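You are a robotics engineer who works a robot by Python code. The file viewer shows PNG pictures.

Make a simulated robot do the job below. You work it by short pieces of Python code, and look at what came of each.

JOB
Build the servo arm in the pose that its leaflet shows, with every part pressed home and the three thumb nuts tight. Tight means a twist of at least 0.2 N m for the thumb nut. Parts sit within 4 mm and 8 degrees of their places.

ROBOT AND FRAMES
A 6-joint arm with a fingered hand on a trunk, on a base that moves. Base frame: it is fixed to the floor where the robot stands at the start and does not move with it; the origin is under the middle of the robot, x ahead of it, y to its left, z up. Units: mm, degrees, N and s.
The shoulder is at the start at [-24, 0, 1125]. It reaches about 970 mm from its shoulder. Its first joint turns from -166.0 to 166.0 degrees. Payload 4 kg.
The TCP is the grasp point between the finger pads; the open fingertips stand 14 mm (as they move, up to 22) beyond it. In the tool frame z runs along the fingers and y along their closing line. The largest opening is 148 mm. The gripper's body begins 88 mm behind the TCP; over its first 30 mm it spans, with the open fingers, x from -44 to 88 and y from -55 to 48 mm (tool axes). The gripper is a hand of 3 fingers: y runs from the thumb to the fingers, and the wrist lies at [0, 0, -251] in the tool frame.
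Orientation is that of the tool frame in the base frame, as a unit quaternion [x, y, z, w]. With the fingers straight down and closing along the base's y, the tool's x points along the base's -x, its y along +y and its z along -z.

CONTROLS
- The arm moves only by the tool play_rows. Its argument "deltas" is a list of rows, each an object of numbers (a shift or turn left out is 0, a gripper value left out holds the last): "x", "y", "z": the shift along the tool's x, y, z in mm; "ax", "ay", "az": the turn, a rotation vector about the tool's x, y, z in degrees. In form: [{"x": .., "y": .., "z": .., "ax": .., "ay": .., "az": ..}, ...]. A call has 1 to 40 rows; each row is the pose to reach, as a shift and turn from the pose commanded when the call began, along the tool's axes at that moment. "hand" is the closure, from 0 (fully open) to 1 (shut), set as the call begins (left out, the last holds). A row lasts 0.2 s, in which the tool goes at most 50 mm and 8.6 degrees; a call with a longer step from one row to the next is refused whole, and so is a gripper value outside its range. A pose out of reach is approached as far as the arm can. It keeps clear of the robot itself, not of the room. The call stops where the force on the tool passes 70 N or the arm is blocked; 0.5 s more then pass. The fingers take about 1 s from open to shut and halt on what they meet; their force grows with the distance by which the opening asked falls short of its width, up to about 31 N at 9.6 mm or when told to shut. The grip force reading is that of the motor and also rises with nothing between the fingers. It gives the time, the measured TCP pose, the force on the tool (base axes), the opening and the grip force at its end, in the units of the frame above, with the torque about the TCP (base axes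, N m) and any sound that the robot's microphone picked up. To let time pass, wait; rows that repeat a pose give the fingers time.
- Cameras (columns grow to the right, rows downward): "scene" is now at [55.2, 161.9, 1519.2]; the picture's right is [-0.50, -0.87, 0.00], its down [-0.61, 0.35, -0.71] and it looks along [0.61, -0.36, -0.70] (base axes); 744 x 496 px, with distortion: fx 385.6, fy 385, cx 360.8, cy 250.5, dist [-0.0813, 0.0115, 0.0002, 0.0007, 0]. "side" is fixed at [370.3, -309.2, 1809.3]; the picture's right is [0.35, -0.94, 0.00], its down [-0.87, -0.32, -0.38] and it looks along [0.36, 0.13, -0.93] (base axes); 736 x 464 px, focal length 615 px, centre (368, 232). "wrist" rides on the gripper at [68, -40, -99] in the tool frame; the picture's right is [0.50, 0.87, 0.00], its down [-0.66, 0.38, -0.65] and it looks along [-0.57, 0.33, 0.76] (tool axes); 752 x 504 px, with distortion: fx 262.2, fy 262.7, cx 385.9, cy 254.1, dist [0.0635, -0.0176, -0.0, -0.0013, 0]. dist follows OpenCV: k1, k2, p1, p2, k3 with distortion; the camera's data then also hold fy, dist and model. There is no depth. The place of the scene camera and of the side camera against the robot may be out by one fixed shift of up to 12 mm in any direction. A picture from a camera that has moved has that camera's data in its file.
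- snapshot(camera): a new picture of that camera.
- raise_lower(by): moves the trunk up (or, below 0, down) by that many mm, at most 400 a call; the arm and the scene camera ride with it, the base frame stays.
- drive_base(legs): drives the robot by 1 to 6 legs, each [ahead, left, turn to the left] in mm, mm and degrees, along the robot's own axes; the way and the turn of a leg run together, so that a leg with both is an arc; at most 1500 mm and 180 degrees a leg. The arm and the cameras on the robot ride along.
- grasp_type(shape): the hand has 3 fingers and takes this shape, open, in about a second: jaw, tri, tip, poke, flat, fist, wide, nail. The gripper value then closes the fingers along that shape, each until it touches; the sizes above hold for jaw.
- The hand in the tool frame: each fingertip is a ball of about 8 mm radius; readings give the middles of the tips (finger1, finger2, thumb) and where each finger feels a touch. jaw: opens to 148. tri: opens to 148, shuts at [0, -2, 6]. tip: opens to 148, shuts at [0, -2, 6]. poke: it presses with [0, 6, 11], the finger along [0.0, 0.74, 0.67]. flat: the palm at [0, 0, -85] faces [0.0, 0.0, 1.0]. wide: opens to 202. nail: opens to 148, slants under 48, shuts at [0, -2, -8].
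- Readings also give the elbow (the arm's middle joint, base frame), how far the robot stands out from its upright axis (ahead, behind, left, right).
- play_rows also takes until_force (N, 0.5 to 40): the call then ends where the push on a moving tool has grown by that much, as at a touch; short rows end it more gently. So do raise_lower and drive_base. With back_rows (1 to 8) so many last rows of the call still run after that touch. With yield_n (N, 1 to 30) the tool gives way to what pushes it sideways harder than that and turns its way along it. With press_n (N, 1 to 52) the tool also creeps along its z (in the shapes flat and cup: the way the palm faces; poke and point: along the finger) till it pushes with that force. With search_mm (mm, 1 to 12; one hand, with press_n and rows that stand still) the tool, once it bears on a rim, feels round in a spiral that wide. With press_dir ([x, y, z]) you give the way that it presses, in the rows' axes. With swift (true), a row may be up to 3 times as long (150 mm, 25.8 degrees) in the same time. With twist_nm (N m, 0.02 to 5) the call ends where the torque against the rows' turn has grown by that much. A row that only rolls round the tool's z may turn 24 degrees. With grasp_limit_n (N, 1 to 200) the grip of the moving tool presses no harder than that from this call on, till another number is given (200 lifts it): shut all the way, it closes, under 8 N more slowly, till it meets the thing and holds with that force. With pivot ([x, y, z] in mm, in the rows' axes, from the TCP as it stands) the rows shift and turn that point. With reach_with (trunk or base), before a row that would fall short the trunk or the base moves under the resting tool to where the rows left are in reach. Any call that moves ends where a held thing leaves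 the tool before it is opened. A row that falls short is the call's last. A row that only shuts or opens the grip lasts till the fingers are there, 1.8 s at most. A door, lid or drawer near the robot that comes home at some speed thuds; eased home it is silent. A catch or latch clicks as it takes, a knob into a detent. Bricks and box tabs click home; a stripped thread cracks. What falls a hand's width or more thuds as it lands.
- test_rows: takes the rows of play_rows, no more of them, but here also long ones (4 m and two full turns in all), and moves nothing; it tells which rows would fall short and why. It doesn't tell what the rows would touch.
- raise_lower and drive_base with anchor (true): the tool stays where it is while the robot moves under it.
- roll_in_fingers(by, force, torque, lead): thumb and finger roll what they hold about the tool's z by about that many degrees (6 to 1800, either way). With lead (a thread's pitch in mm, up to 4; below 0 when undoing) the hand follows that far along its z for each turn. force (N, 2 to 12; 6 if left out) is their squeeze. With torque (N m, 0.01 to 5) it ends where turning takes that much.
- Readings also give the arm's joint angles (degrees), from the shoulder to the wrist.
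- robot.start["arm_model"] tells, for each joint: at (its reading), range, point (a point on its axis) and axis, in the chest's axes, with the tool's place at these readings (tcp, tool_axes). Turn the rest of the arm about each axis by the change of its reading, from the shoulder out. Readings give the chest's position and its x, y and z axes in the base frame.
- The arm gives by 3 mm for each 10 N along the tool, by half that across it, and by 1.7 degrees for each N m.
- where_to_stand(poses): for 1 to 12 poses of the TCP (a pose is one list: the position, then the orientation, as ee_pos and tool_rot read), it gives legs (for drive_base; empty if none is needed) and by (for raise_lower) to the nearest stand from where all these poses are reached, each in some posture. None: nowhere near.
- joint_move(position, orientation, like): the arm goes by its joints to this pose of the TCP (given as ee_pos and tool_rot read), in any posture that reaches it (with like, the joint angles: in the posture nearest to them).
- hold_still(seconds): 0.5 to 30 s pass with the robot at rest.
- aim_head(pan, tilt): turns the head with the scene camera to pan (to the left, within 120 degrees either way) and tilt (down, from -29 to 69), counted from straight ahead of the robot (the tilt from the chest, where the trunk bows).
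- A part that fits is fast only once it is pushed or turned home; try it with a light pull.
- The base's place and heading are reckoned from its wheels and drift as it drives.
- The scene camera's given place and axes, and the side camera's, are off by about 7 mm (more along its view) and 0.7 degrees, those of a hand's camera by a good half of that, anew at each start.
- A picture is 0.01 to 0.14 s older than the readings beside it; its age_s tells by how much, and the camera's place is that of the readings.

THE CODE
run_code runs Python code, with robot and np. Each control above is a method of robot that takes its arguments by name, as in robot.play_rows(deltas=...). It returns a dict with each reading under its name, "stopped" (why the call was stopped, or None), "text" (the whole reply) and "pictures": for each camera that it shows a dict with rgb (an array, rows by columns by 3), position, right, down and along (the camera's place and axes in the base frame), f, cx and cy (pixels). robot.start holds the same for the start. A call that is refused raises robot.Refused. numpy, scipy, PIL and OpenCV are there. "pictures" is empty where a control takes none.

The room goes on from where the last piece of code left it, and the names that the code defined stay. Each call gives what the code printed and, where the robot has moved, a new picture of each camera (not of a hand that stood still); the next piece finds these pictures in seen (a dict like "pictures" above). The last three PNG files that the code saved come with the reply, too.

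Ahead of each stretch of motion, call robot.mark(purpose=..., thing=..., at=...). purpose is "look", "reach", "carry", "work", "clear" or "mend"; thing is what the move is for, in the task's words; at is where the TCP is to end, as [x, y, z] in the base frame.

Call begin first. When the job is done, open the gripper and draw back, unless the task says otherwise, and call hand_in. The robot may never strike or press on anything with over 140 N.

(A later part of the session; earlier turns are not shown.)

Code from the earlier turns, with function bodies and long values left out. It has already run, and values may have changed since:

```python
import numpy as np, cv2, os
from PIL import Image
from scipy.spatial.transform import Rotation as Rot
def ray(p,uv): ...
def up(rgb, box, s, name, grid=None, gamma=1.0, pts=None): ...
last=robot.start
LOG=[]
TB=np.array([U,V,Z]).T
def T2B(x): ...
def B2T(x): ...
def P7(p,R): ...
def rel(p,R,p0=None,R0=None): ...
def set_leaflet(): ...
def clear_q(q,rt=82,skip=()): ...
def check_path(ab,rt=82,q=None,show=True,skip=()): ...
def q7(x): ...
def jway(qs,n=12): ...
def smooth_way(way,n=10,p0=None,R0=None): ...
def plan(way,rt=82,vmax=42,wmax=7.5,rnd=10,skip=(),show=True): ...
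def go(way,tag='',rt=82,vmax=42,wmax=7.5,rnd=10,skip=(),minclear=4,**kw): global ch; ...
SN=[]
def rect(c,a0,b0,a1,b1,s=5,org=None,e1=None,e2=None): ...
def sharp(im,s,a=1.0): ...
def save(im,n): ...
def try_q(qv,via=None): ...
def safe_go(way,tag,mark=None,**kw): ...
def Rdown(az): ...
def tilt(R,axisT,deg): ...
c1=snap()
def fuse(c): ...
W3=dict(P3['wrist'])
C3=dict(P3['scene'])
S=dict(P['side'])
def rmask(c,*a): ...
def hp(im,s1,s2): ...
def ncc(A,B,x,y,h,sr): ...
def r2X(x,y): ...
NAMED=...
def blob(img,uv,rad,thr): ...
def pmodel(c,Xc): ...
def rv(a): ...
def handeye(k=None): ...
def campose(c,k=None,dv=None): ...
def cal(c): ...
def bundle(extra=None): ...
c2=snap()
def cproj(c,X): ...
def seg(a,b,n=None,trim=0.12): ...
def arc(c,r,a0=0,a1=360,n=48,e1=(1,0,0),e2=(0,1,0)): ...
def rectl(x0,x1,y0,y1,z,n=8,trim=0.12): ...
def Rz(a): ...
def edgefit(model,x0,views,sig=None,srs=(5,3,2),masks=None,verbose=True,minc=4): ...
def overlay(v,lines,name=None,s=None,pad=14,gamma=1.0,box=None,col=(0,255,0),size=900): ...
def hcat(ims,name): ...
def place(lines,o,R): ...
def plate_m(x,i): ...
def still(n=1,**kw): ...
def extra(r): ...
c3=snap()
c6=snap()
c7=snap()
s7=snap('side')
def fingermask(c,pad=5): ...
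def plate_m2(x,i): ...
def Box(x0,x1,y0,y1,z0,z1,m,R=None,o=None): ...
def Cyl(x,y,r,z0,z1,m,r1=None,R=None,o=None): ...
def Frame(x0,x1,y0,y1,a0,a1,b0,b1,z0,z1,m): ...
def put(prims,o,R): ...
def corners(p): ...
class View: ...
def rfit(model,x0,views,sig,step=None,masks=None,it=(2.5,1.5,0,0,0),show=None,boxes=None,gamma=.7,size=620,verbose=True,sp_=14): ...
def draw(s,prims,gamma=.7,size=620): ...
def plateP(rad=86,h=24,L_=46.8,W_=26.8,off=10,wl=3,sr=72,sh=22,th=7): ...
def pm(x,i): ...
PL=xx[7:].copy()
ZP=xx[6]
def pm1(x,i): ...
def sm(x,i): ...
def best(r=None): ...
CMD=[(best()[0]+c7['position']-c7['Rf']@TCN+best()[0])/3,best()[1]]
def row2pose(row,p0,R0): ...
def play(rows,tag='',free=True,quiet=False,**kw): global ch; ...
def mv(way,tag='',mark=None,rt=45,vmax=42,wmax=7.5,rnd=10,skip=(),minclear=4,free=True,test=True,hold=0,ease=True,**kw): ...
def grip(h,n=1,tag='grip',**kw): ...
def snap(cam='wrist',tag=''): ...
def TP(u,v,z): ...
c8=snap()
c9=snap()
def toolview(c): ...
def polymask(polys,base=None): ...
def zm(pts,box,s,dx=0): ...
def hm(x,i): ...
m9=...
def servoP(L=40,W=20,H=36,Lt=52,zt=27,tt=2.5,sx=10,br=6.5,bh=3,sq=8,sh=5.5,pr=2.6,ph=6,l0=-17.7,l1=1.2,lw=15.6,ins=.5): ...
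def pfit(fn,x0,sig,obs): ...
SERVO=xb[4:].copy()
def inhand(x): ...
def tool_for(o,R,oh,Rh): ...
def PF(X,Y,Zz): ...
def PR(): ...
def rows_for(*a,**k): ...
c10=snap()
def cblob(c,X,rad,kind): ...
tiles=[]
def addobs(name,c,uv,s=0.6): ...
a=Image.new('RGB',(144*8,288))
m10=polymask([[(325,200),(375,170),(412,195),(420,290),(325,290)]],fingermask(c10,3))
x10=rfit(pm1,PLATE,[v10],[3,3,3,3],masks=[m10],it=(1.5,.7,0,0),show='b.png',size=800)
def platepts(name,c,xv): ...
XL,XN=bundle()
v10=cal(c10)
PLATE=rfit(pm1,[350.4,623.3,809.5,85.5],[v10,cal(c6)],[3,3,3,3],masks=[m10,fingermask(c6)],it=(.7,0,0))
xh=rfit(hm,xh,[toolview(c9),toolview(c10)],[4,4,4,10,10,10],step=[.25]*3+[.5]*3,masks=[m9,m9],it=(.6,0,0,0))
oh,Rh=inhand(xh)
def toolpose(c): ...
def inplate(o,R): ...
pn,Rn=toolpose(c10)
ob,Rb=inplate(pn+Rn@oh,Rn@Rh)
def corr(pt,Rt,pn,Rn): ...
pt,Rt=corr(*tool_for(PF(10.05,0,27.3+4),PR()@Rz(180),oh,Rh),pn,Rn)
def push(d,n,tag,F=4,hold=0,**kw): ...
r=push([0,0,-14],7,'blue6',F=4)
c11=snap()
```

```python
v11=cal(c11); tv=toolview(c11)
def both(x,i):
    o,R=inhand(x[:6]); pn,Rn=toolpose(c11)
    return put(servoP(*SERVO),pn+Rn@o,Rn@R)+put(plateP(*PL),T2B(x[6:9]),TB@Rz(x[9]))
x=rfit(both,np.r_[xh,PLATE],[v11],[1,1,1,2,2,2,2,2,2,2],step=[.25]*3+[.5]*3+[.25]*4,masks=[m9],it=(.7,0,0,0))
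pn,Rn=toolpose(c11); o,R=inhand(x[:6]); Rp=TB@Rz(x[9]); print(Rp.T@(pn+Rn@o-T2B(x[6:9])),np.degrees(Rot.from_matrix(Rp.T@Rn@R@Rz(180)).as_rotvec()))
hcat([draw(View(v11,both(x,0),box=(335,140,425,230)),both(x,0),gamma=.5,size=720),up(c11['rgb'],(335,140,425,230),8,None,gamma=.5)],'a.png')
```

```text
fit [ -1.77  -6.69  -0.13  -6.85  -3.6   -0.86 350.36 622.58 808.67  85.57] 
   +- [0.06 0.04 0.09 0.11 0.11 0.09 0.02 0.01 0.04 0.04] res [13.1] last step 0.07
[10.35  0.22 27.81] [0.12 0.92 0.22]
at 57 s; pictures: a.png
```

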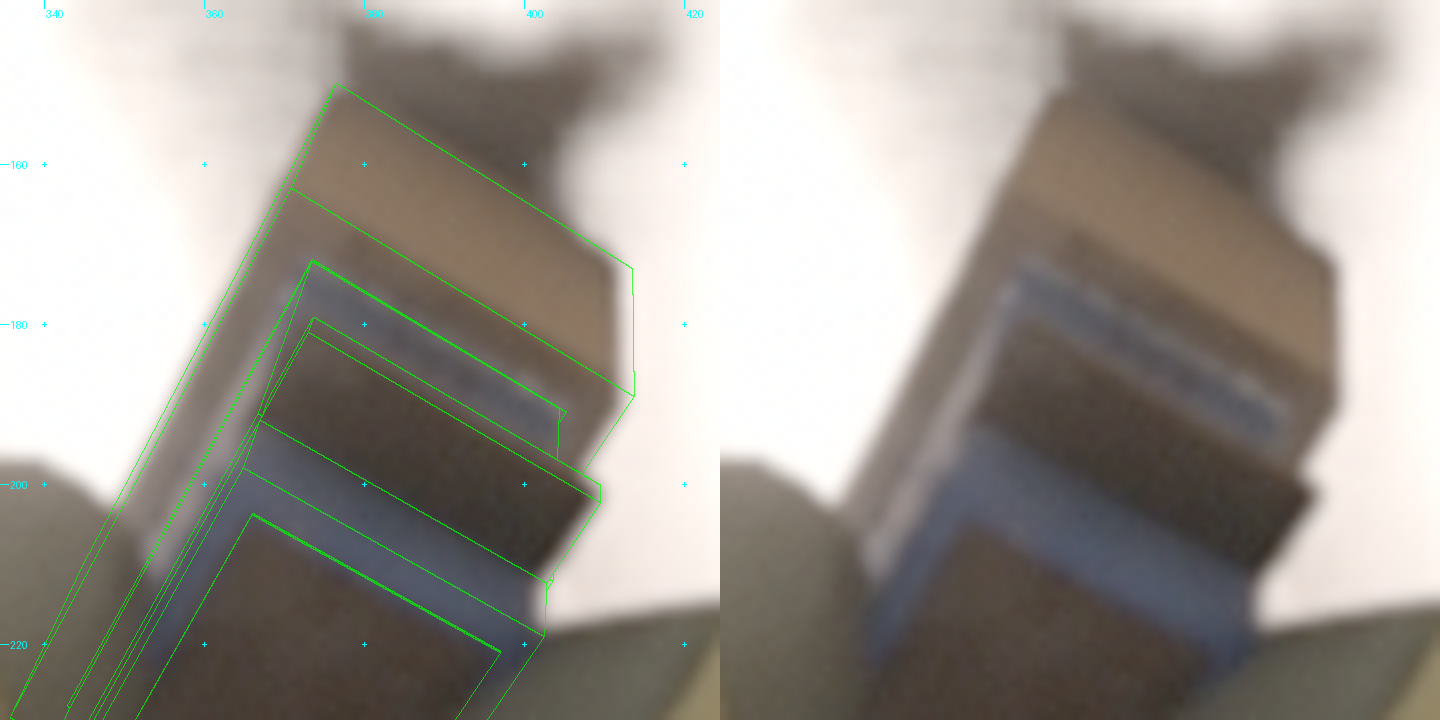

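```python
robot.mark(purpose='work',thing='the blue servo',at=[float(x) for x in CMD[0]+[0,0,-20]])
r=push([0,0,-8],8,'blue7',F=9,hold=2); print(r['fingertips'])
c12=snap()
hcat([up(c['rgb'],(300,120,450,290),4,None,gamma=.5) for c in (c11,c12)],'a.png')
```

```text
[blue7] t=59.7 T [357.44 633.93 862.97] dev [-0.11 -0.38  0.66] F(T) [1.3 3.  0.2] M(T) [ 0.08 -0.04  0.02] open 24.4 grip 31.3 q [-14  49  73   6  46 102]
   meanF(T) [0.39 2.63 0.15]
[[7.4, 8.3, 1.6], [-4.0, 7.6, 0.1], [-0.2, -20.3, 6.2]]
at 60 s; pictures: scene, wrist, side, a.png
```

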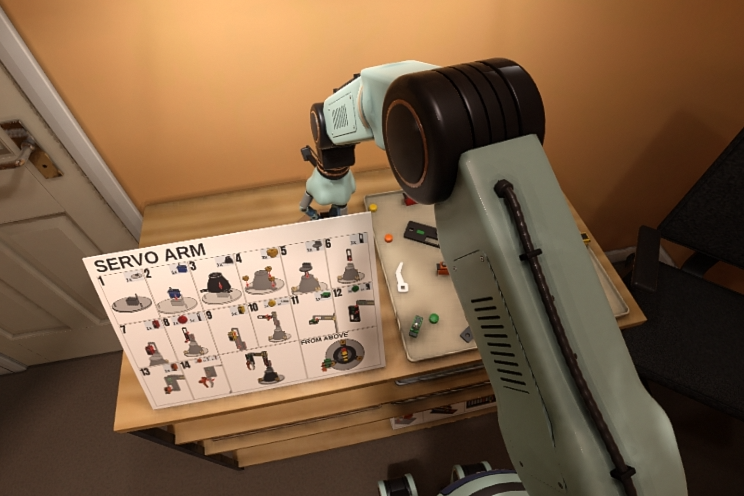

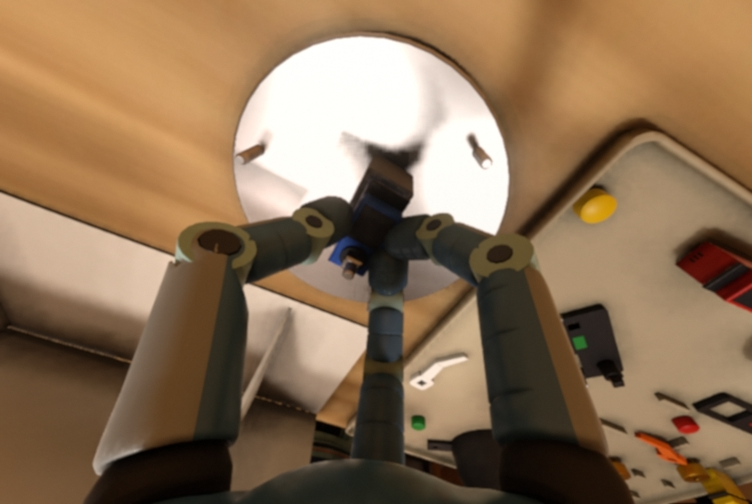

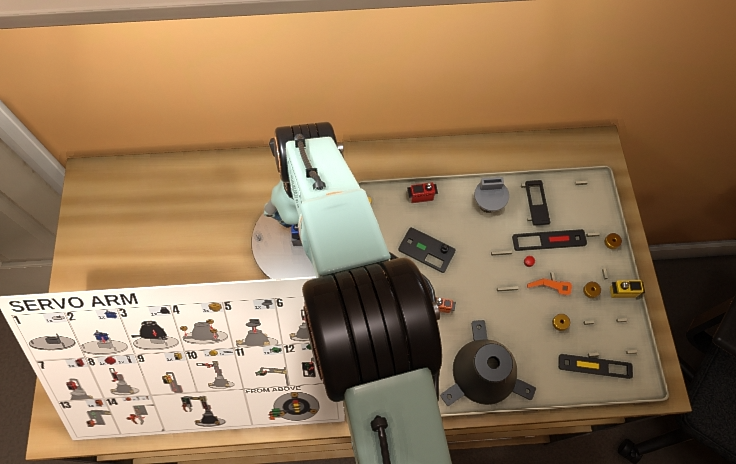

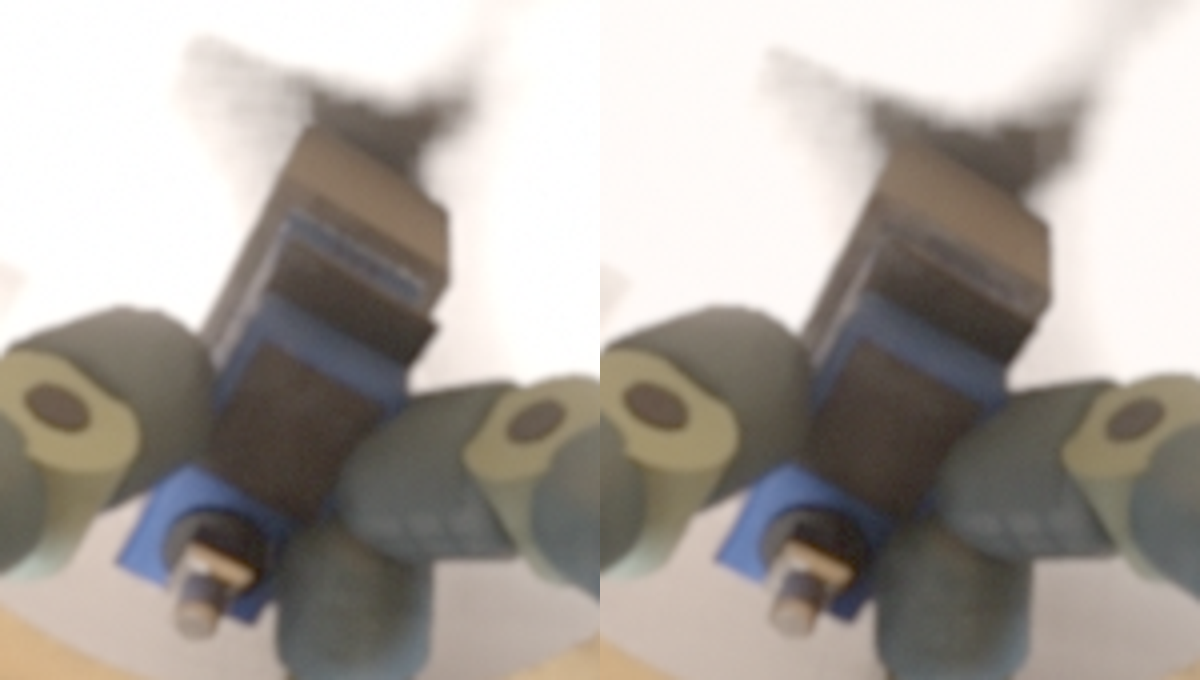

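```python
r=push(T2B([0.1,0.6,-13]),5,'blue8',F=9,hold=2)
for k in range(4):
    if r['stopped']: break
    r=push([0,0,-2.2],1,'blue9',F=0,hold=2); print(r['fingertips'],r.get('touch'))
    if r['mean force'][2]>12: break
c13=snap()
```

```text
[blue8] t=61.2 T [358.28 634.27 848.74] dev [ 0.63 -0.65 -0.57] F(T) [ 0.  -0.9 -0.2] M(T) [-0.02 -0.    0.04] open 23.8 grip 22.2 q [-14  50  73   6  45 102]
   meanF(T) [ 0.48 -0.   -0.41]
[blue9] t=62.0 T [358.1  634.47 846.34] dev [ 0.45 -0.44 -0.76] F(T) [ 0.3  0.3 -2.7] M(T) [0.03 0.03 0.  ] open 23.8 grip 22.0 q [-14  50  73   6  45 102]
   meanF(T) [ 0.    0.08 -1.13]
   SOUND snap
[[7.4, 8.3, 1.6], [-4.9, 7.4, 1.0], [-0.7, -20.7, 6.0]] [[4.6, 5.2, 5.2], [-3.6, 5.5, 5.1], [-0.6, -16.8, 4.7]]
[blue9] t=62.9 T [357.69 634.74 846.44] dev [ 0.04 -0.18  1.54] F(T) [ 3.  -0.7  1.8] M(T) [-0.02 -0.06 -0.03] open 24.0 grip 31.0 q [-14  51  73   6  45 102]
   meanF(T) [ 2.25 -0.88  1.77]
[[7.4, 8.3, 1.6], [-4.9, 7.4, 1.0], [-0.7, -20.7, 6.0]] [[5.1, 5.2, 6.2], [-3.4, 5.1, 3.8], [-0.6, -17.5, 4.8]]
[blue9] t=63.6 T [358.27 634.92 846.43] dev [0.63 0.   3.72] F(T) [ 1.2 -0.5  5.5] M(T) [-0.02 -0.05  0.01] open 24.0 grip 30.9 q [-14  51  73   6  45 102]
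   meanF(T) [ 1.13 -0.18  6.25]
[[7.4, 8.3, 1.6], [-4.9, 7.4, 1.0], [-0.7, -20.7, 6.0]] [[4.7, 5.5, 5.3], [-2.8, 5.0, 4.2], [1.2, -16.6, 5.5]]
[blue9] t=64.3 T [358.54 634.21 845.8 ] dev [ 0.89 -0.7   5.29] F(T) [ 2.7 -2.8 14. ] M(T) [-0.05 -0.08  0.05] open 24.4 grip 31.2 q [-14  51  73   6  44 102]
   meanF(T) [ 1.94 -1.95 12.55]
[[7.4, 8.3, 1.6], [-4.5, 8.7, -0.1], [-0.7, -20.7, 6.0]] [[5.3, 6.0, 6.9], [-2.9, 5.0, 4.3], [0.3, -17.1, 5.9]]
at 64 s; pictures: scene, wrist, side
```

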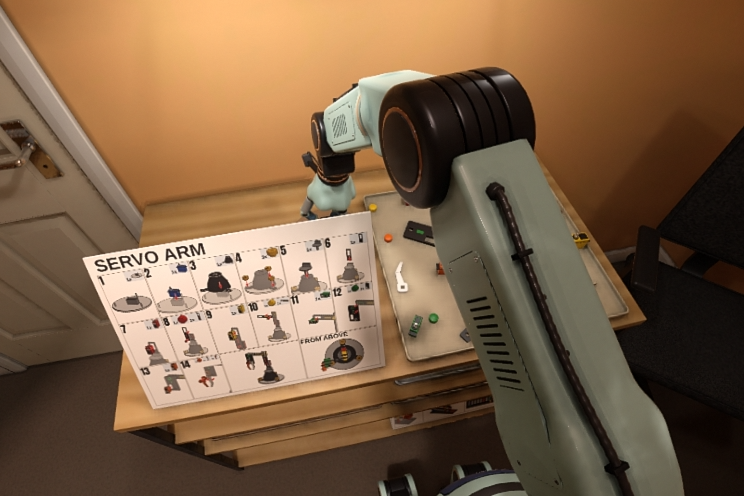

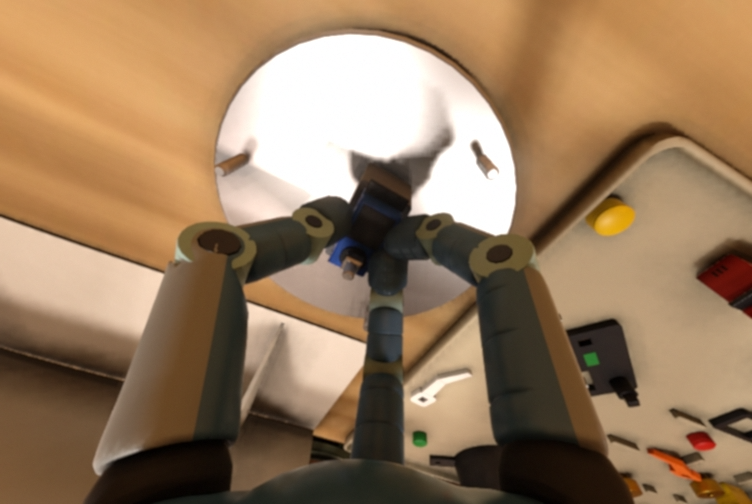

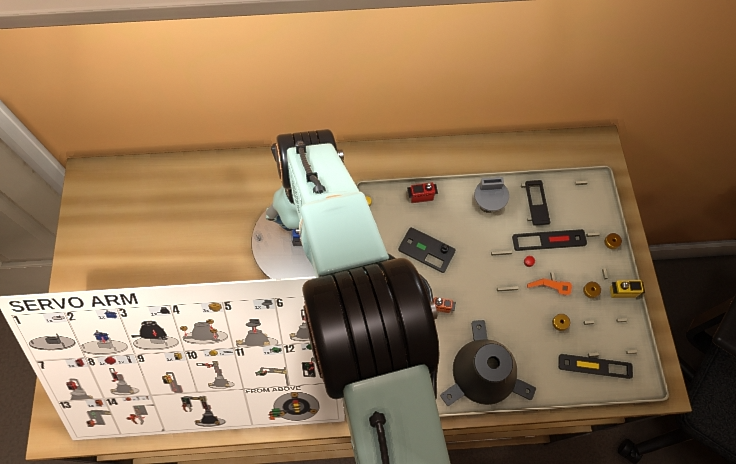

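```python
pb,Rb=best()
robot.mark(purpose='clear',thing='the blue servo',at=[float(x) for x in pb+[0,0,60]])
play([rel(pb+[0,0,.3],Rb,*CMD)]*2,'rel',free=False,hand=0.6)
mv((pb+[0,0,48],Rdown(92)),'blue10',rt=38)
c14=snap()
def seated(x,i): return put(plateP(*PL),T2B(x[:3]),TB@Rz(x[3]))+put(servoP(*SERVO),T2B(x[:3])+TB@Rz(x[3])@x[4:7],TB@Rz(x[3]+180))
x=rfit(seated,np.r_[PLATE,10,0,2],[cal(c14)],[2,2,2,2,1,1,3],masks=[fingermask(c14,2)],it=(1,.5,0,0),show='a.png',size=900)
way=[(TP(430,600,955),Rdown(115)),(TP(600,430,965),Rdown(165)),(TP(636,373,925),Rdown(179.5))]
mv(way,'cone1',('reach','the cone'),rt=66,hand=0.22,minclear=12); print(last['fingertips'])
c15=snap(); s15=snap('side')
```

```text
[rel] t=65.3 T [358.86 633.51 846.36] dev [ 0.32 -0.7   0.26] F(T) [ 0.5 -0.3  0. ] M(T) [-0.    0.02  0.01] open 62.8 grip 0.1 q [-14  50  74   6  44 103]
   SOUND pop
[blue10] t=66.4 T [359.39 633.32 894.55] dev [ 0.86 -0.89  0.75] F(T) [ 0.5 -0.2  0.1] M(T) [ 0.01 -0.02  0.01] open 60.9 grip 0.0 q [-17  49  67  -2  57 102]
fit [350.15 622.67 809.37  85.79   9.83   0.18   2.25] 
   +- [0.02 0.02 0.04 0.04 0.06 0.05 0.12] res [11.6] last step 0.08
[cone1] t=69.3 T [635.45 370.04 922.65] dev [-0.55 -2.96 -2.35] F(T) [-0.2 -0.1  0.6] M(T) [0. 0. 0.] open 111.0 grip 0.0 q [ 17  16 127   5  30 -24]
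[[56.2, 32.9, 6.7], [-55.7, 32.7, 5.9], [1.1, -65.7, 5.6]]
at 69 s; pictures: scene, wrist, side, a.png
```

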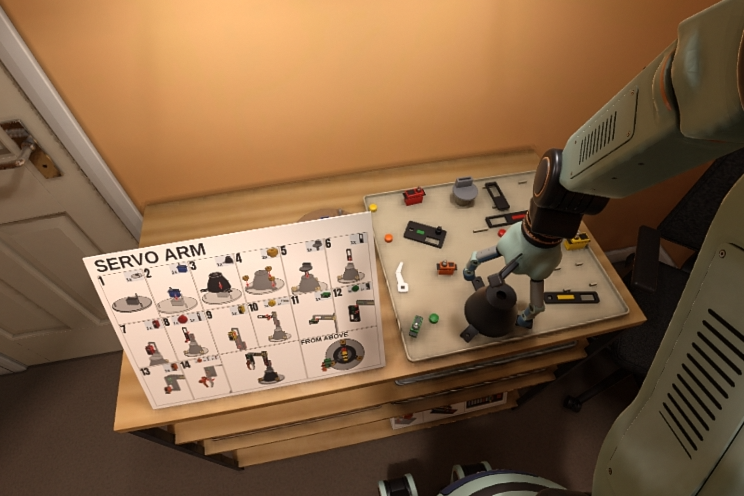

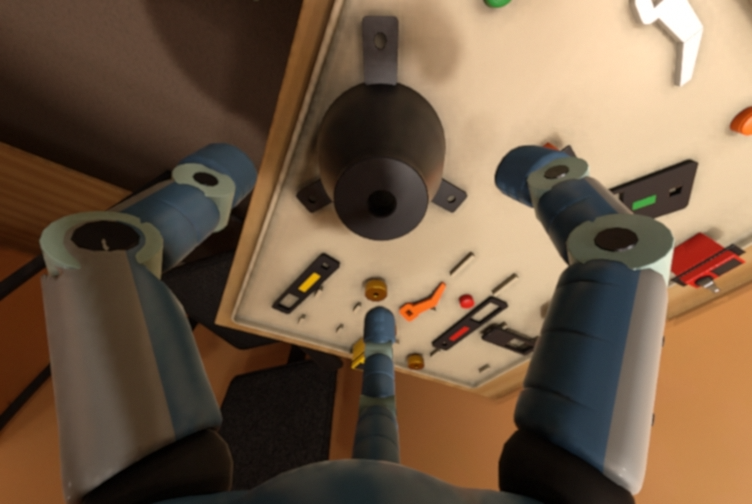

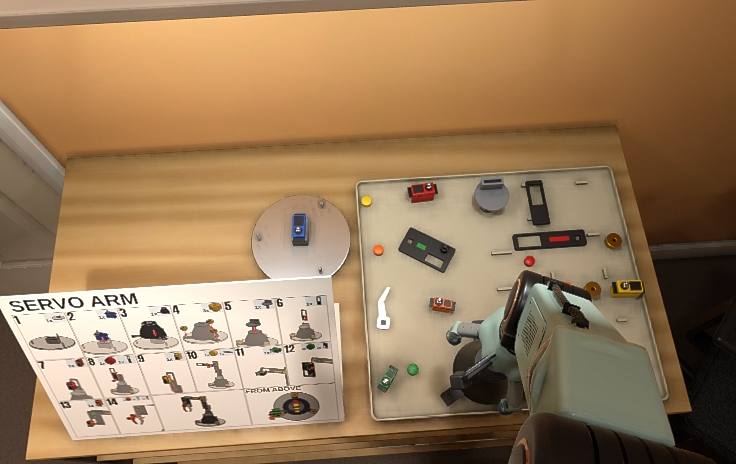

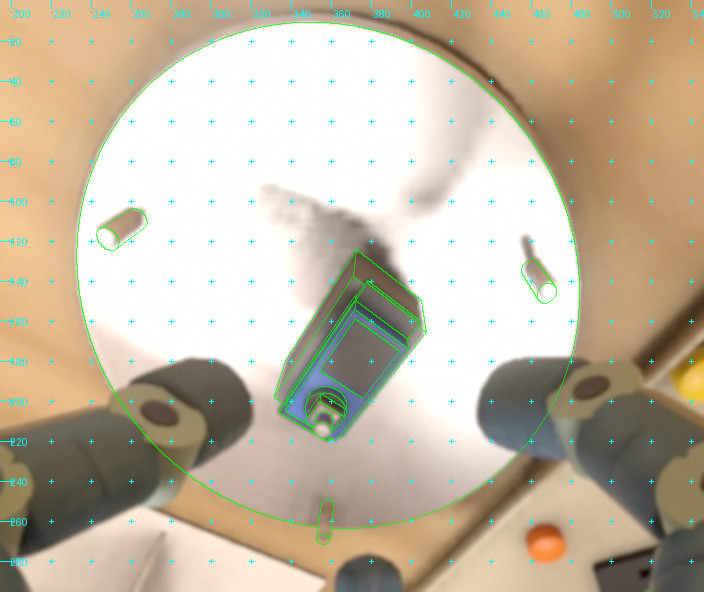

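```python
for r in LOG[-9:]:
    print(r['tag'],{k:r[k] for k in r if 'sound' in k})
def seated6(x,i):
    Rp=TB@Rz(x[3]); Rs=Rp@rv(x[7:10])@Rz(180)
    return put(plateP(*PL),T2B(x[:3]),Rp)+put(servoP(*SERVO),T2B(x[:3])+Rp@x[4:7]-Rs@[0,0,25],Rs)
ims=[]
for c,m in ((c13,m9),(c14,fingermask(c14,2))):
    x=rfit(seated6,np.r_[PLATE,10,0,27,0,0,0],[cal(c)],[2,2,2,2,.3,.3,3,2,2,1],step=[.25]*7+[.5]*3,masks=[m],it=(.7,0,0,0))
    ims.append(up(c['rgb'],(325,115,425,235),7,None,gamma=.6))
hcat(ims,'a.png')
hcat([up(c['rgb'],(280,200,320,255),14,None,gamma=.8) for c in (s7,s15)],'b.png')
```

```text
blue7 {}
blue8 {}
blue9 {}
blue9 {}
blue9 {}
blue9 {}
rel {}
blue10 {}
cone1 {}
fit [350.19 622.37 808.72  85.41  10.3   -0.06  27.99  -0.57   0.99   0.47] 
   +- [0.02 0.01 0.05 0.04 0.13 0.08 0.18 0.28 0.18 0.21] res [12.2] last step 0.14
fit [350.14 622.65 809.38  85.75   9.62   0.18  27.15   0.23   1.13  -0.19] 
   +- [0.02 0.02 0.04 0.04 0.07 0.06 0.12 0.22 0.17 0.15] res [11.6] last step 0.18
at 69 s; pictures: a.png, b.png
```

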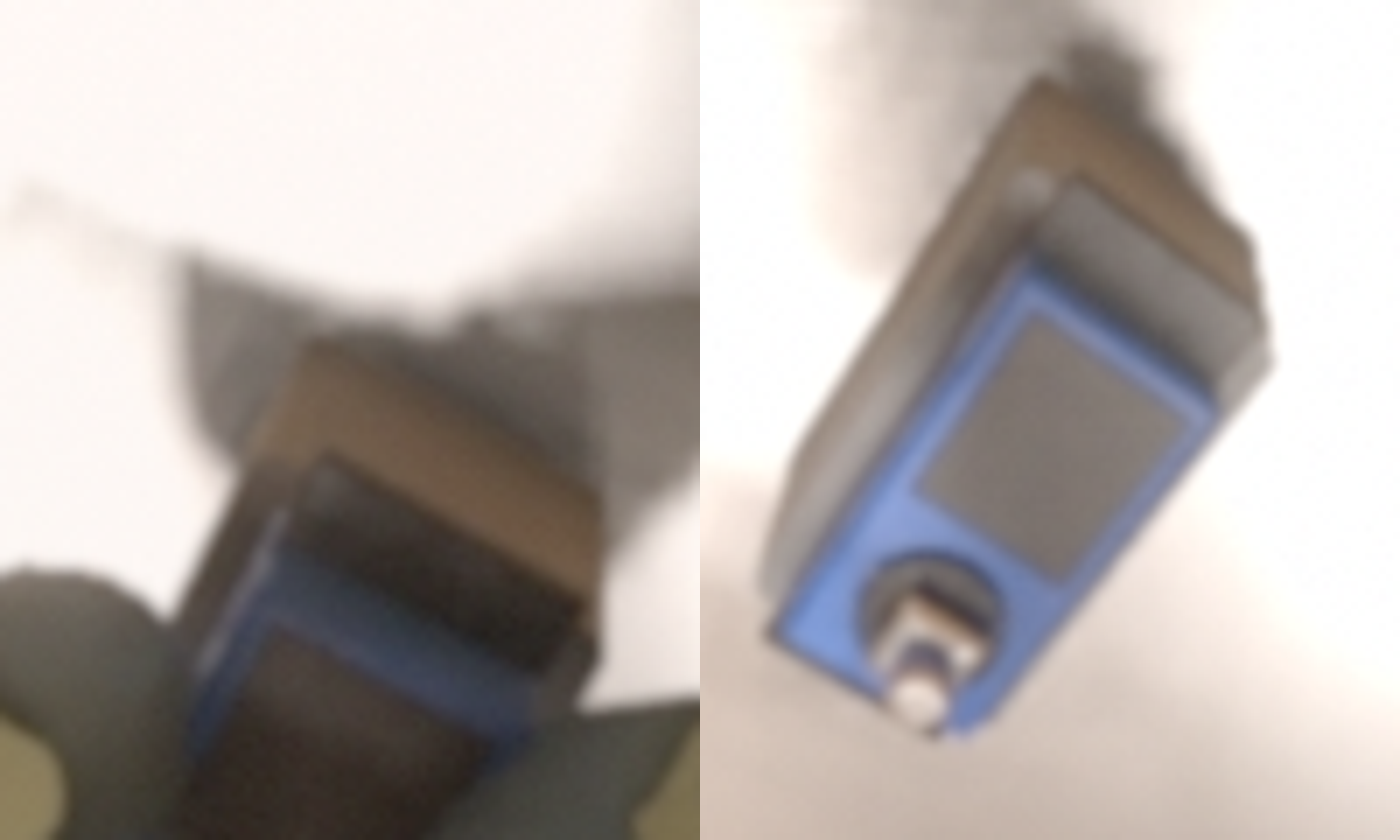

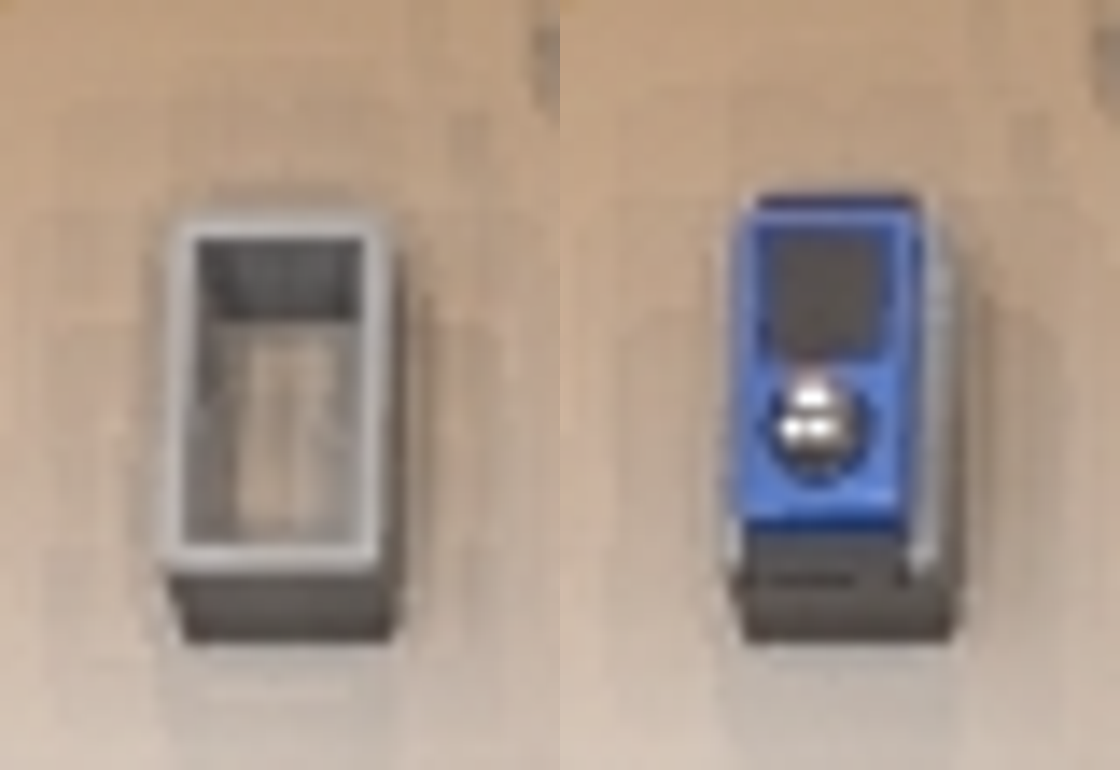

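```python
PLATE=np.array([350.2,622.6,809.2,85.6])
Rg=Rdown(85.6); g=PF(10,0,2.2+34.6+1.5)+Rg@[0,5.0,0]
way=[(TP(560,470,945),Rdown(150)),(TP(390,620,925),Rdown(100)),(g+[0,0,35],Rg),(g+[0,0,20],Rg)]
mv(way,'blue11',('mend','the blue servo'),rt=45,hand=0.62,minclear=12)
pb,Rb=best(); mv(corr(g,Rg,pb,Rb),'blue12',rt=36)
grip(0.87,2)
for k in range(3):
    r=push([0,0,-1.2],1,'blue13',F=0,hold=2)
    if 'heard' in r or r['mean force'][2]>7: break
print([k for k in LOG[-1]],LOG[-1]['fingertips'])
```

```text
[blue11] t=72.7 T [356.13 633.02 867.65] dev [0.18 0.84 0.15] F(T) [-0.5 -0.1 -0.7] M(T) [-0.02 -0.02 -0.02] open 55.6 grip 0.1 q [-17  51  67  -3  54 110]
[blue12] t=73.3 T [355.38 633.09 847.42] dev [-0.44  1.49  0.03] F(T) [-0.2 -0.2  0.8] M(T) [0.01 0.02 0.  ] open 55.6 grip 0.0 q [-17  53  66  -3  53 109]
[grip] t=74.6 T [355.72 631.35 848.67] dev [ 0.03 -0.7   1.27] F(T) [ 1.4 -0.4  1.7] M(T) [ 0.    0.   -0.04] open 28.5 grip 9.8 q [-17  53  67  -3  53 109]
   meanF(T) [ 1.48 -0.54  1.4 ]
   tips [[13.8, 12.7, 3.8], [-17.4, 12.7, 5.8], [0.2, -19.2, 5.1]] touch [[14.4, 8.3, 13.1], [-17.1, 7.4, 14.1], [0.3, -16.2, 8.2]]
[blue13] t=75.7 T [356.34 632.79 848.16] dev [0.65 0.74 1.96] F(T) [ 4.2 -0.2  5.1] M(T) [-0.07 -0.03  0.  ] open 25.4 grip 17.9 q [-17  53  67  -3  53 109]
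   meanF(T) [ 3.1  -0.64  4.83]
[blue13] t=76.8 T [357.45 631.13 848.24] dev [ 1.75 -0.92  3.24] F(T) [4.  0.8 7. ] M(T) [-0.03 -0.04  0.  ] open 24.5 grip 17.8 q [-17  53  67  -3  53 109]
   meanF(T) [4.67 0.86 6.74]
[blue13] t=77.8 T [357.36 631.13 848.25] dev [ 1.67 -0.92  4.45] F(T) [3.5 0.2 8.2] M(T) [-0.05  0.03  0.05] open 25.0 grip 18.2 q [-17  53  67  -3  53 109]
   meanF(T) [ 3.44 -0.81  8.53]
['stopped', 'text', 'time_s', 'ee_pos', 'tool_rot', 'wrist_force', 'mean force', 'torque', 'opening', 'grip_force', 'shape', 'fingertips', 'touch', 'joint angles', 'elbow', "joints allow a turn about the tool's z of", 'trunk travel left (down, up)', 'robot x, y, heading', 'stands out', 'chest position', 'chest axes', 'head pan, tilt', 'stops so far', 'pictures', 'tag'] [[9.1, 11.2, 3.0], [-10.1, 12.5, 3.9], [0.2, -19.2, 5.1]]
at 78 s; pictures: scene, wrist, side
```

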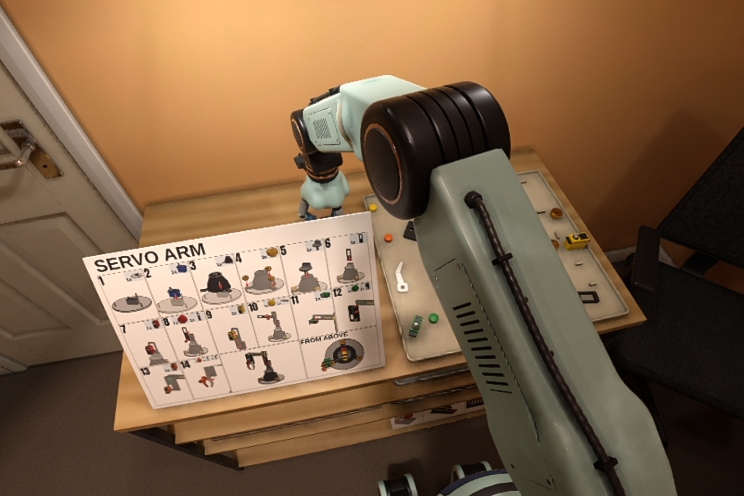

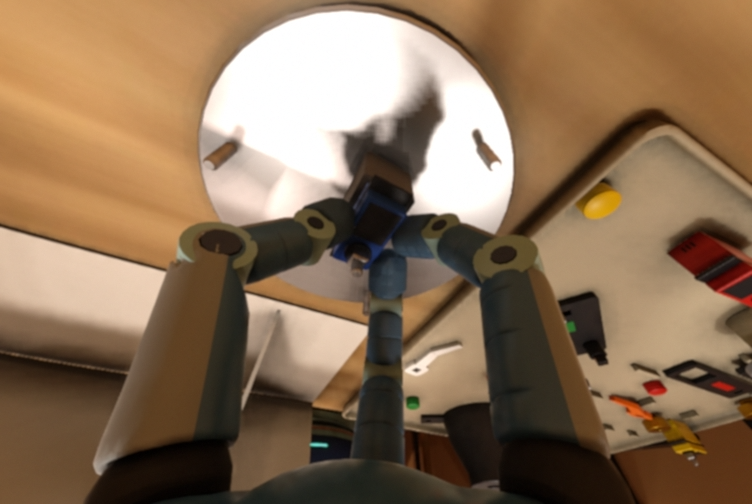

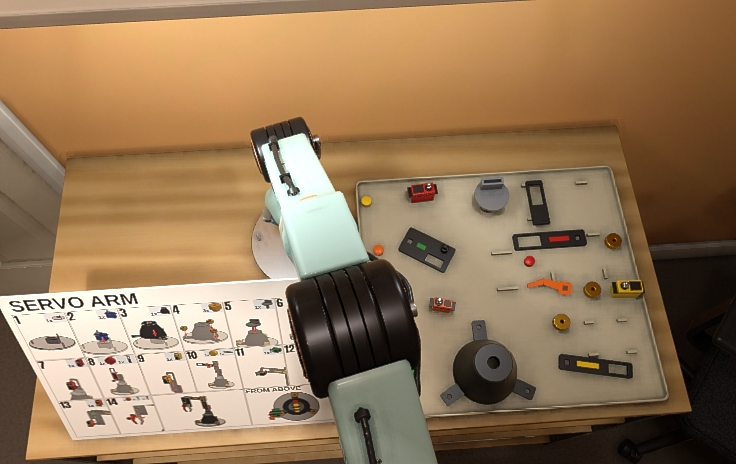

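```python
print(LOG[-1]['touch'], [k for k in [r for r in LOG if r['tag']=='rel'][0] if k not in LOG[-1]])
ca=snap()
r=push(T2B([1.5,0,4.2]),2,'pull',F=0,hold=2); print(r['fingertips'],r.get('touch'))
for k in range(4):
    r=push([0,0,.8],1,'pull',F=0,hold=2); print(r['fingertips'],r.get('touch'))
    if r['mean force'][2]<-1.8: break
cb=snap()
hcat([up(c['rgb'],(325,140,425,290),5,None,gamma=.6) for c in (ca,cb)],'a.png')
```

```text
[[7.8, 6.4, 11.7], [-10.4, 7.6, 11.3], [-0.5, -17.5, 7.5]] ['heard']
[pull] t=78.7 T [358.07 631.12 848.14] dev [ 0.88 -0.92  0.14] F(T) [1.5 0.1 1.9] M(T) [-0.01  0.    0.05] open 24.8 grip 17.8 q [-17  53  67  -3  53 109]
   meanF(T) [1.62 0.44 2.27]
[[8.2, 10.6, 4.0], [-10.7, 11.3, 4.2], [0.2, -19.2, 5.1]] [[7.0, 6.2, 12.7], [-9.7, 5.6, 12.2], [-0.3, -18.2, 7.6]]
[pull] t=79.6 T [357.48 631.21 848.43] dev [ 0.28 -0.84 -0.37] F(T) [ 2.1 -0.7  0.8] M(T) [0.02 0.02 0.07] open 24.3 grip 17.1 q [-17  53  67  -3  53 109]
   meanF(T) [ 2.85 -0.38  0.58]
[[8.2, 10.6, 4.0], [-10.7, 11.3, 4.2], [0.2, -19.2, 5.1]] [[8.3, 5.7, 11.1], [-10.5, 6.3, 12.4], [0.7, -16.9, 7.4]]
[pull] t=80.5 T [356.67 631.98 849.26] dev [-0.53 -0.06 -0.34] F(T) [-1.7  0.4 -0.3] M(T) [-0.01  0.09 -0.01] open 24.2 grip 15.8 q [-17  53  67  -3  53 109]
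   meanF(T) [ 0.07  0.29 -1.16]
[[6.9, 9.1, 0.6], [-6.0, 9.3, 1.2], [-0.1, -20.0, 6.2]] [[6.5, 4.4, 1.9], [-4.5, 4.9, 1.7], [-0.3, -17.6, 5.8]]
[pull] t=81.4 T [356.1  631.65 851.19] dev [-1.1  -0.4   0.79] F(T) [-0.6 -0.1  0.1] M(T) [-0.04  0.02  0.04] open 23.7 grip 14.5 q [-17  53  67  -3  53 109]
   meanF(T) [-1.53  0.65 -0.92]
[[7.0, 9.0, 1.6], [-7.2, 9.0, 1.6], [-0.1, -20.7, 6.1]] [[6.2, 3.1, 2.7], [-5.4, 3.4, 2.2], [0.0, -15.7, 6.2]]
[pull] t=82.1 T [356.67 632.48 851.81] dev [-0.53  0.43  0.61] F(T) [-1.1  0.1 -1.3] M(T) [0.01 0.05 0.03] open 23.4 grip 13.3 q [-17  53  67  -3  53 109]
   meanF(T) [-1.47  0.37 -0.97]
[[7.0, 9.0, 1.6], [-7.2, 9.0, 1.6], [-0.1, -20.7, 6.1]] [[7.2, 3.6, 2.3], [-6.9, 4.0, 2.2], [-0.2, -16.9, 6.1]]
at 82 s; pictures: scene, wrist, side, a.png
```

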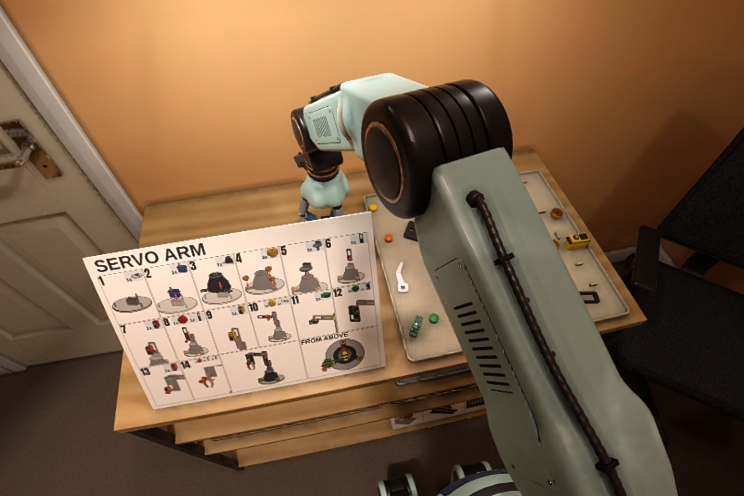

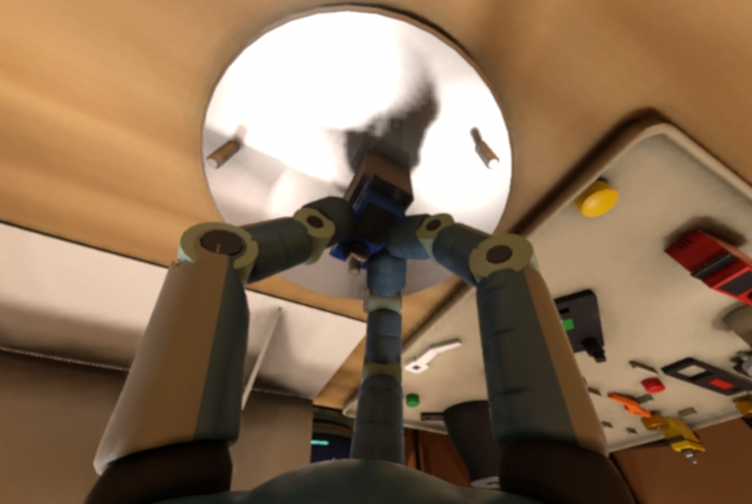

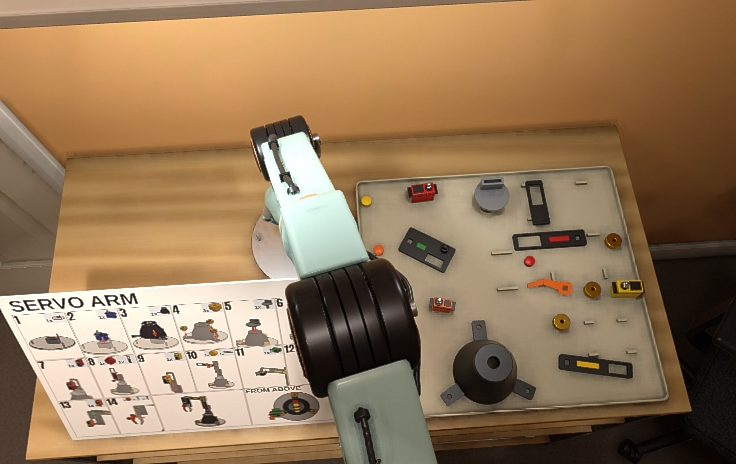

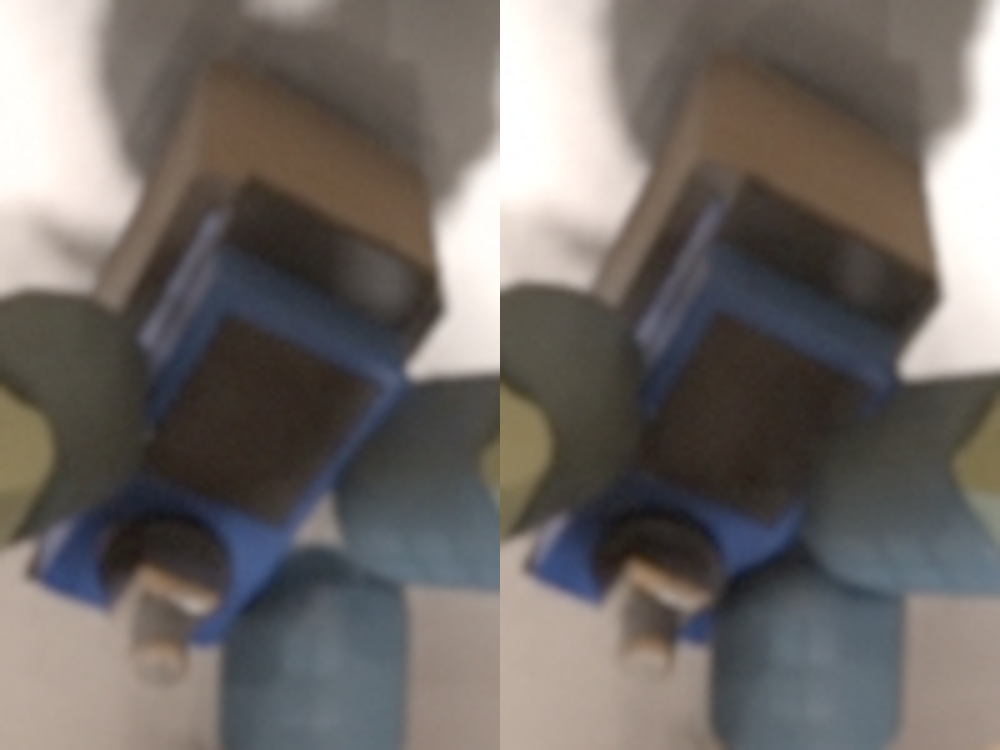

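```python
for k in range(7):
    r=push([0,0,-.7],1,'reseat',F=0,hold=2)
    if 'heard' in r or r['mean force'][2]>7: break
print(r['fingertips'],r.get('touch'))
```

```text
[reseat] t=82.8 T [357.04 631.95 850.48] dev [-0.15 -0.1  -0.02] F(T) [-0.2  1.   0.2] M(T) [0.01 0.02 0.  ] open 23.3 grip 13.4 q [-17  53  67  -3  53 109]
   meanF(T) [-0.97  1.49 -0.06]
[reseat] t=83.5 T [357.21 631.99 850.44] dev [ 0.02 -0.06  0.64] F(T) [ 0.2  1.9 -0.3] M(T) [-0.06  0.01 -0.01] open 23.7 grip 13.7 q [-17  53  67  -3  53 109]
   meanF(T) [-0.48  0.52  0.25]
[reseat] t=84.4 T [356.6  632.43 849.78] dev [-0.59  0.38  0.68] F(T) [-1.1  0.4  1.7] M(T) [-0.05  0.03  0.02] open 23.7 grip 13.4 q [-17  53  67  -3  53 109]
   meanF(T) [-0.52  0.8   0.84]
[reseat] t=85.2 T [356.73 632.49 849.73] dev [-0.47  0.44  1.33] F(T) [-1.3  0.8  0.4] M(T) [-0.05  0.02 -0.02] open 23.9 grip 15.0 q [-17  53  67  -3  53 109]
   meanF(T) [-0.58  0.3   0.71]
[reseat] t=86.3 T [357.14 632.31 848.76] dev [-0.05  0.27  1.06] F(T) [-1.1  0.7  2.9] M(T) [-0.05  0.06  0.02] open 24.2 grip 16.4 q [-17  53  67  -2  53 109]
   meanF(T) [-1.29  0.74  1.83]
[reseat] t=87.0 T [356.95 632.59 848.99] dev [-0.25  0.55  1.99] F(T) [-0.8  0.6  5.3] M(T) [-0.02  0.08 -0.01] open 24.3 grip 17.9 q [-17  53  67  -2  53 109]
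   meanF(T) [-0.31  0.35  4.54]
[reseat] t=87.8 T [356.92 632.61 849.05] dev [-0.28  0.56  2.75] F(T) [-0.9 -0.1  3.6] M(T) [-0.04  0.08  0.01] open 24.3 grip 16.3 q [-17  53  67  -2  53 109]
   meanF(T) [-0.56  0.45  5.14]
[[7.0, 9.0, 1.6], [-7.0, 8.8, 2.8], [0.3, -19.9, 5.0]] [[6.8, 3.9, 3.3], [-7.3, 4.3, 3.7], [-0.1, -16.5, 6.0]]
at 88 s; pictures: scene, wrist, side
```

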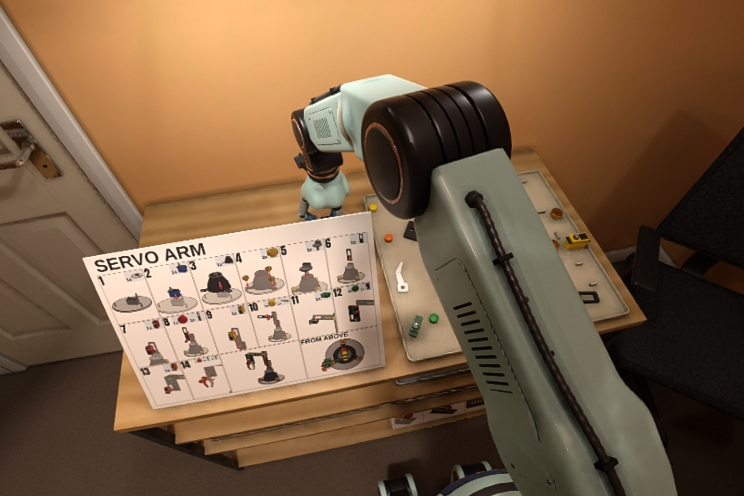

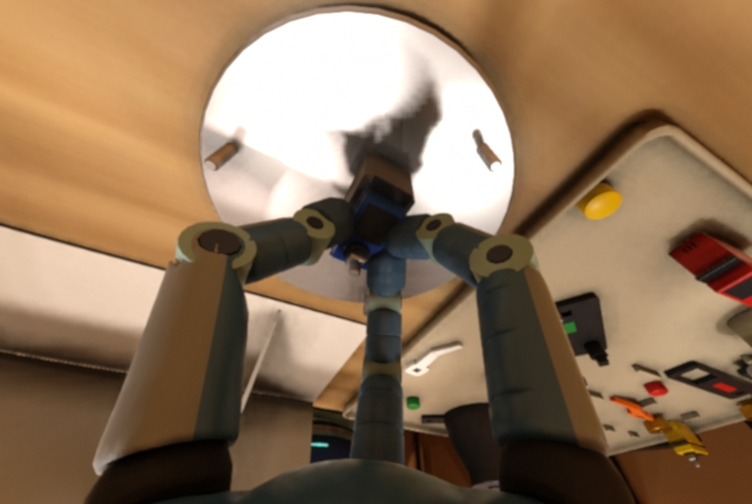

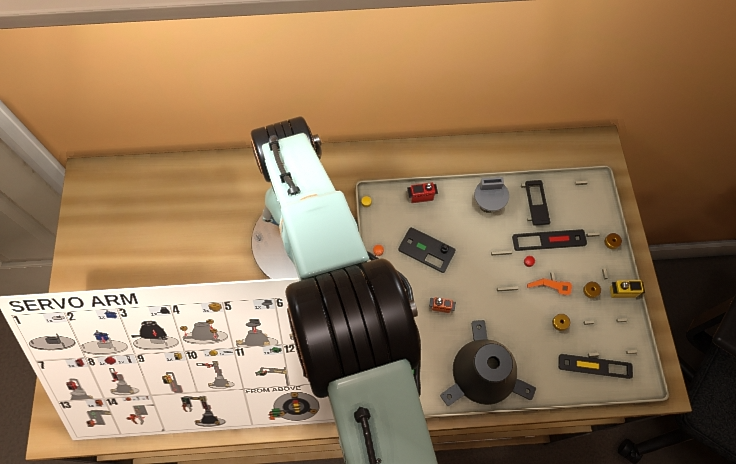

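```python
r=push([0,0,13],3,'out',F=8,hold=2)
ca=snap()
r=push([0,0,-7],3,'in',F=8,hold=2)
for k in range(6):
    if 'heard' in r or r.get('mean force',[0,0,0])[2]>7: break
    r=push([0,0,-1],1,'reseat',F=0,hold=2)
print(r['fingertips'],r.get('touch'))
cb=snap()
hcat([up(c['rgb'],(325,140,425,290),5,None,gamma=.6) for c in (ca,cb)],'a.png')
```

```text
[out] t=89.0 T [356.66 631.79 858.76] dev [-0.53 -0.26 -0.54] F(T) [ 0.  -0.2 -0.3] M(T) [-0.04 -0.07  0.  ] open 24.0 grip 15.9 q [-17  52  67  -2  54 109]
   meanF(T) [ 0.07 -0.72 -0.77]
[in] t=90.2 T [357.66 632.11 853.32] dev [0.46 0.06 1.02] F(T) [-0.3  0.5  1.4] M(T) [-0.05  0.02 -0.07] open 23.8 grip 13.7 q [-17  53  67  -2  53 109]
   meanF(T) [ 0.12 -0.1   0.41]
[reseat] t=90.9 T [357.39 632.14 851.21] dev [ 0.19  0.1  -0.09] F(T) [-0.2 -0.6 -0.1] M(T) [-0.01  0.05  0.01] open 23.8 grip 14.6 q [-17  53  67  -2  53 109]
   meanF(T) [0.07 0.41 0.7 ]
[reseat] t=91.6 T [357.72 632.43 850.76] dev [0.53 0.38 0.46] F(T) [-0.1  0.6  0.4] M(T) [-0.06  0.05  0.02] open 23.8 grip 14.5 q [-17  53  67  -2  53 109]
   meanF(T) [-0.51  0.46  0.3 ]
[reseat] t=92.3 T [357.28 631.69 848.93] dev [ 0.09 -0.36 -0.37] F(T) [0.6 2.6 1.1] M(T) [ 0.01 -0.02 -0.04] open 23.8 grip 14.9 q [-17  53  67  -3  53 109]
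   meanF(T) [0.37 1.69 0.54]
[reseat] t=93.0 T [356.98 631.86 848.74] dev [-0.21 -0.18  0.44] F(T) [0.7 0.8 1.4] M(T) [-0.01  0.06 -0.03] open 23.8 grip 14.9 q [-17  53  67  -2  53 109]
   meanF(T) [0.64 1.53 1.61]
[reseat] t=93.7 T [356.59 632.3  849.76] dev [-0.61  0.25  2.46] F(T) [-0.8  0.9  4.7] M(T) [0.01 0.05 0.  ] open 23.8 grip 14.6 q [-17  53  67  -2  53 109]
   meanF(T) [0.01 0.09 4.12]
[reseat] t=94.4 T [356.65 631.86 849.07] dev [-0.54 -0.19  2.77] F(T) [0.3 0.5 7. ] M(T) [-0.03  0.06  0.03] open 23.8 grip 14.9 q [-17  53  67  -2  53 109]
   meanF(T) [0.06 0.28 5.78]
[[7.0, 9.0, 1.6], [-6.7, 8.7, 3.3], [0.3, -19.9, 5.0]] [[7.8, 4.2, 2.4], [-8.7, 3.9, 4.5], [0.7, -16.7, 6.3]]
at 94 s; pictures: scene, wrist, side, a.png
```

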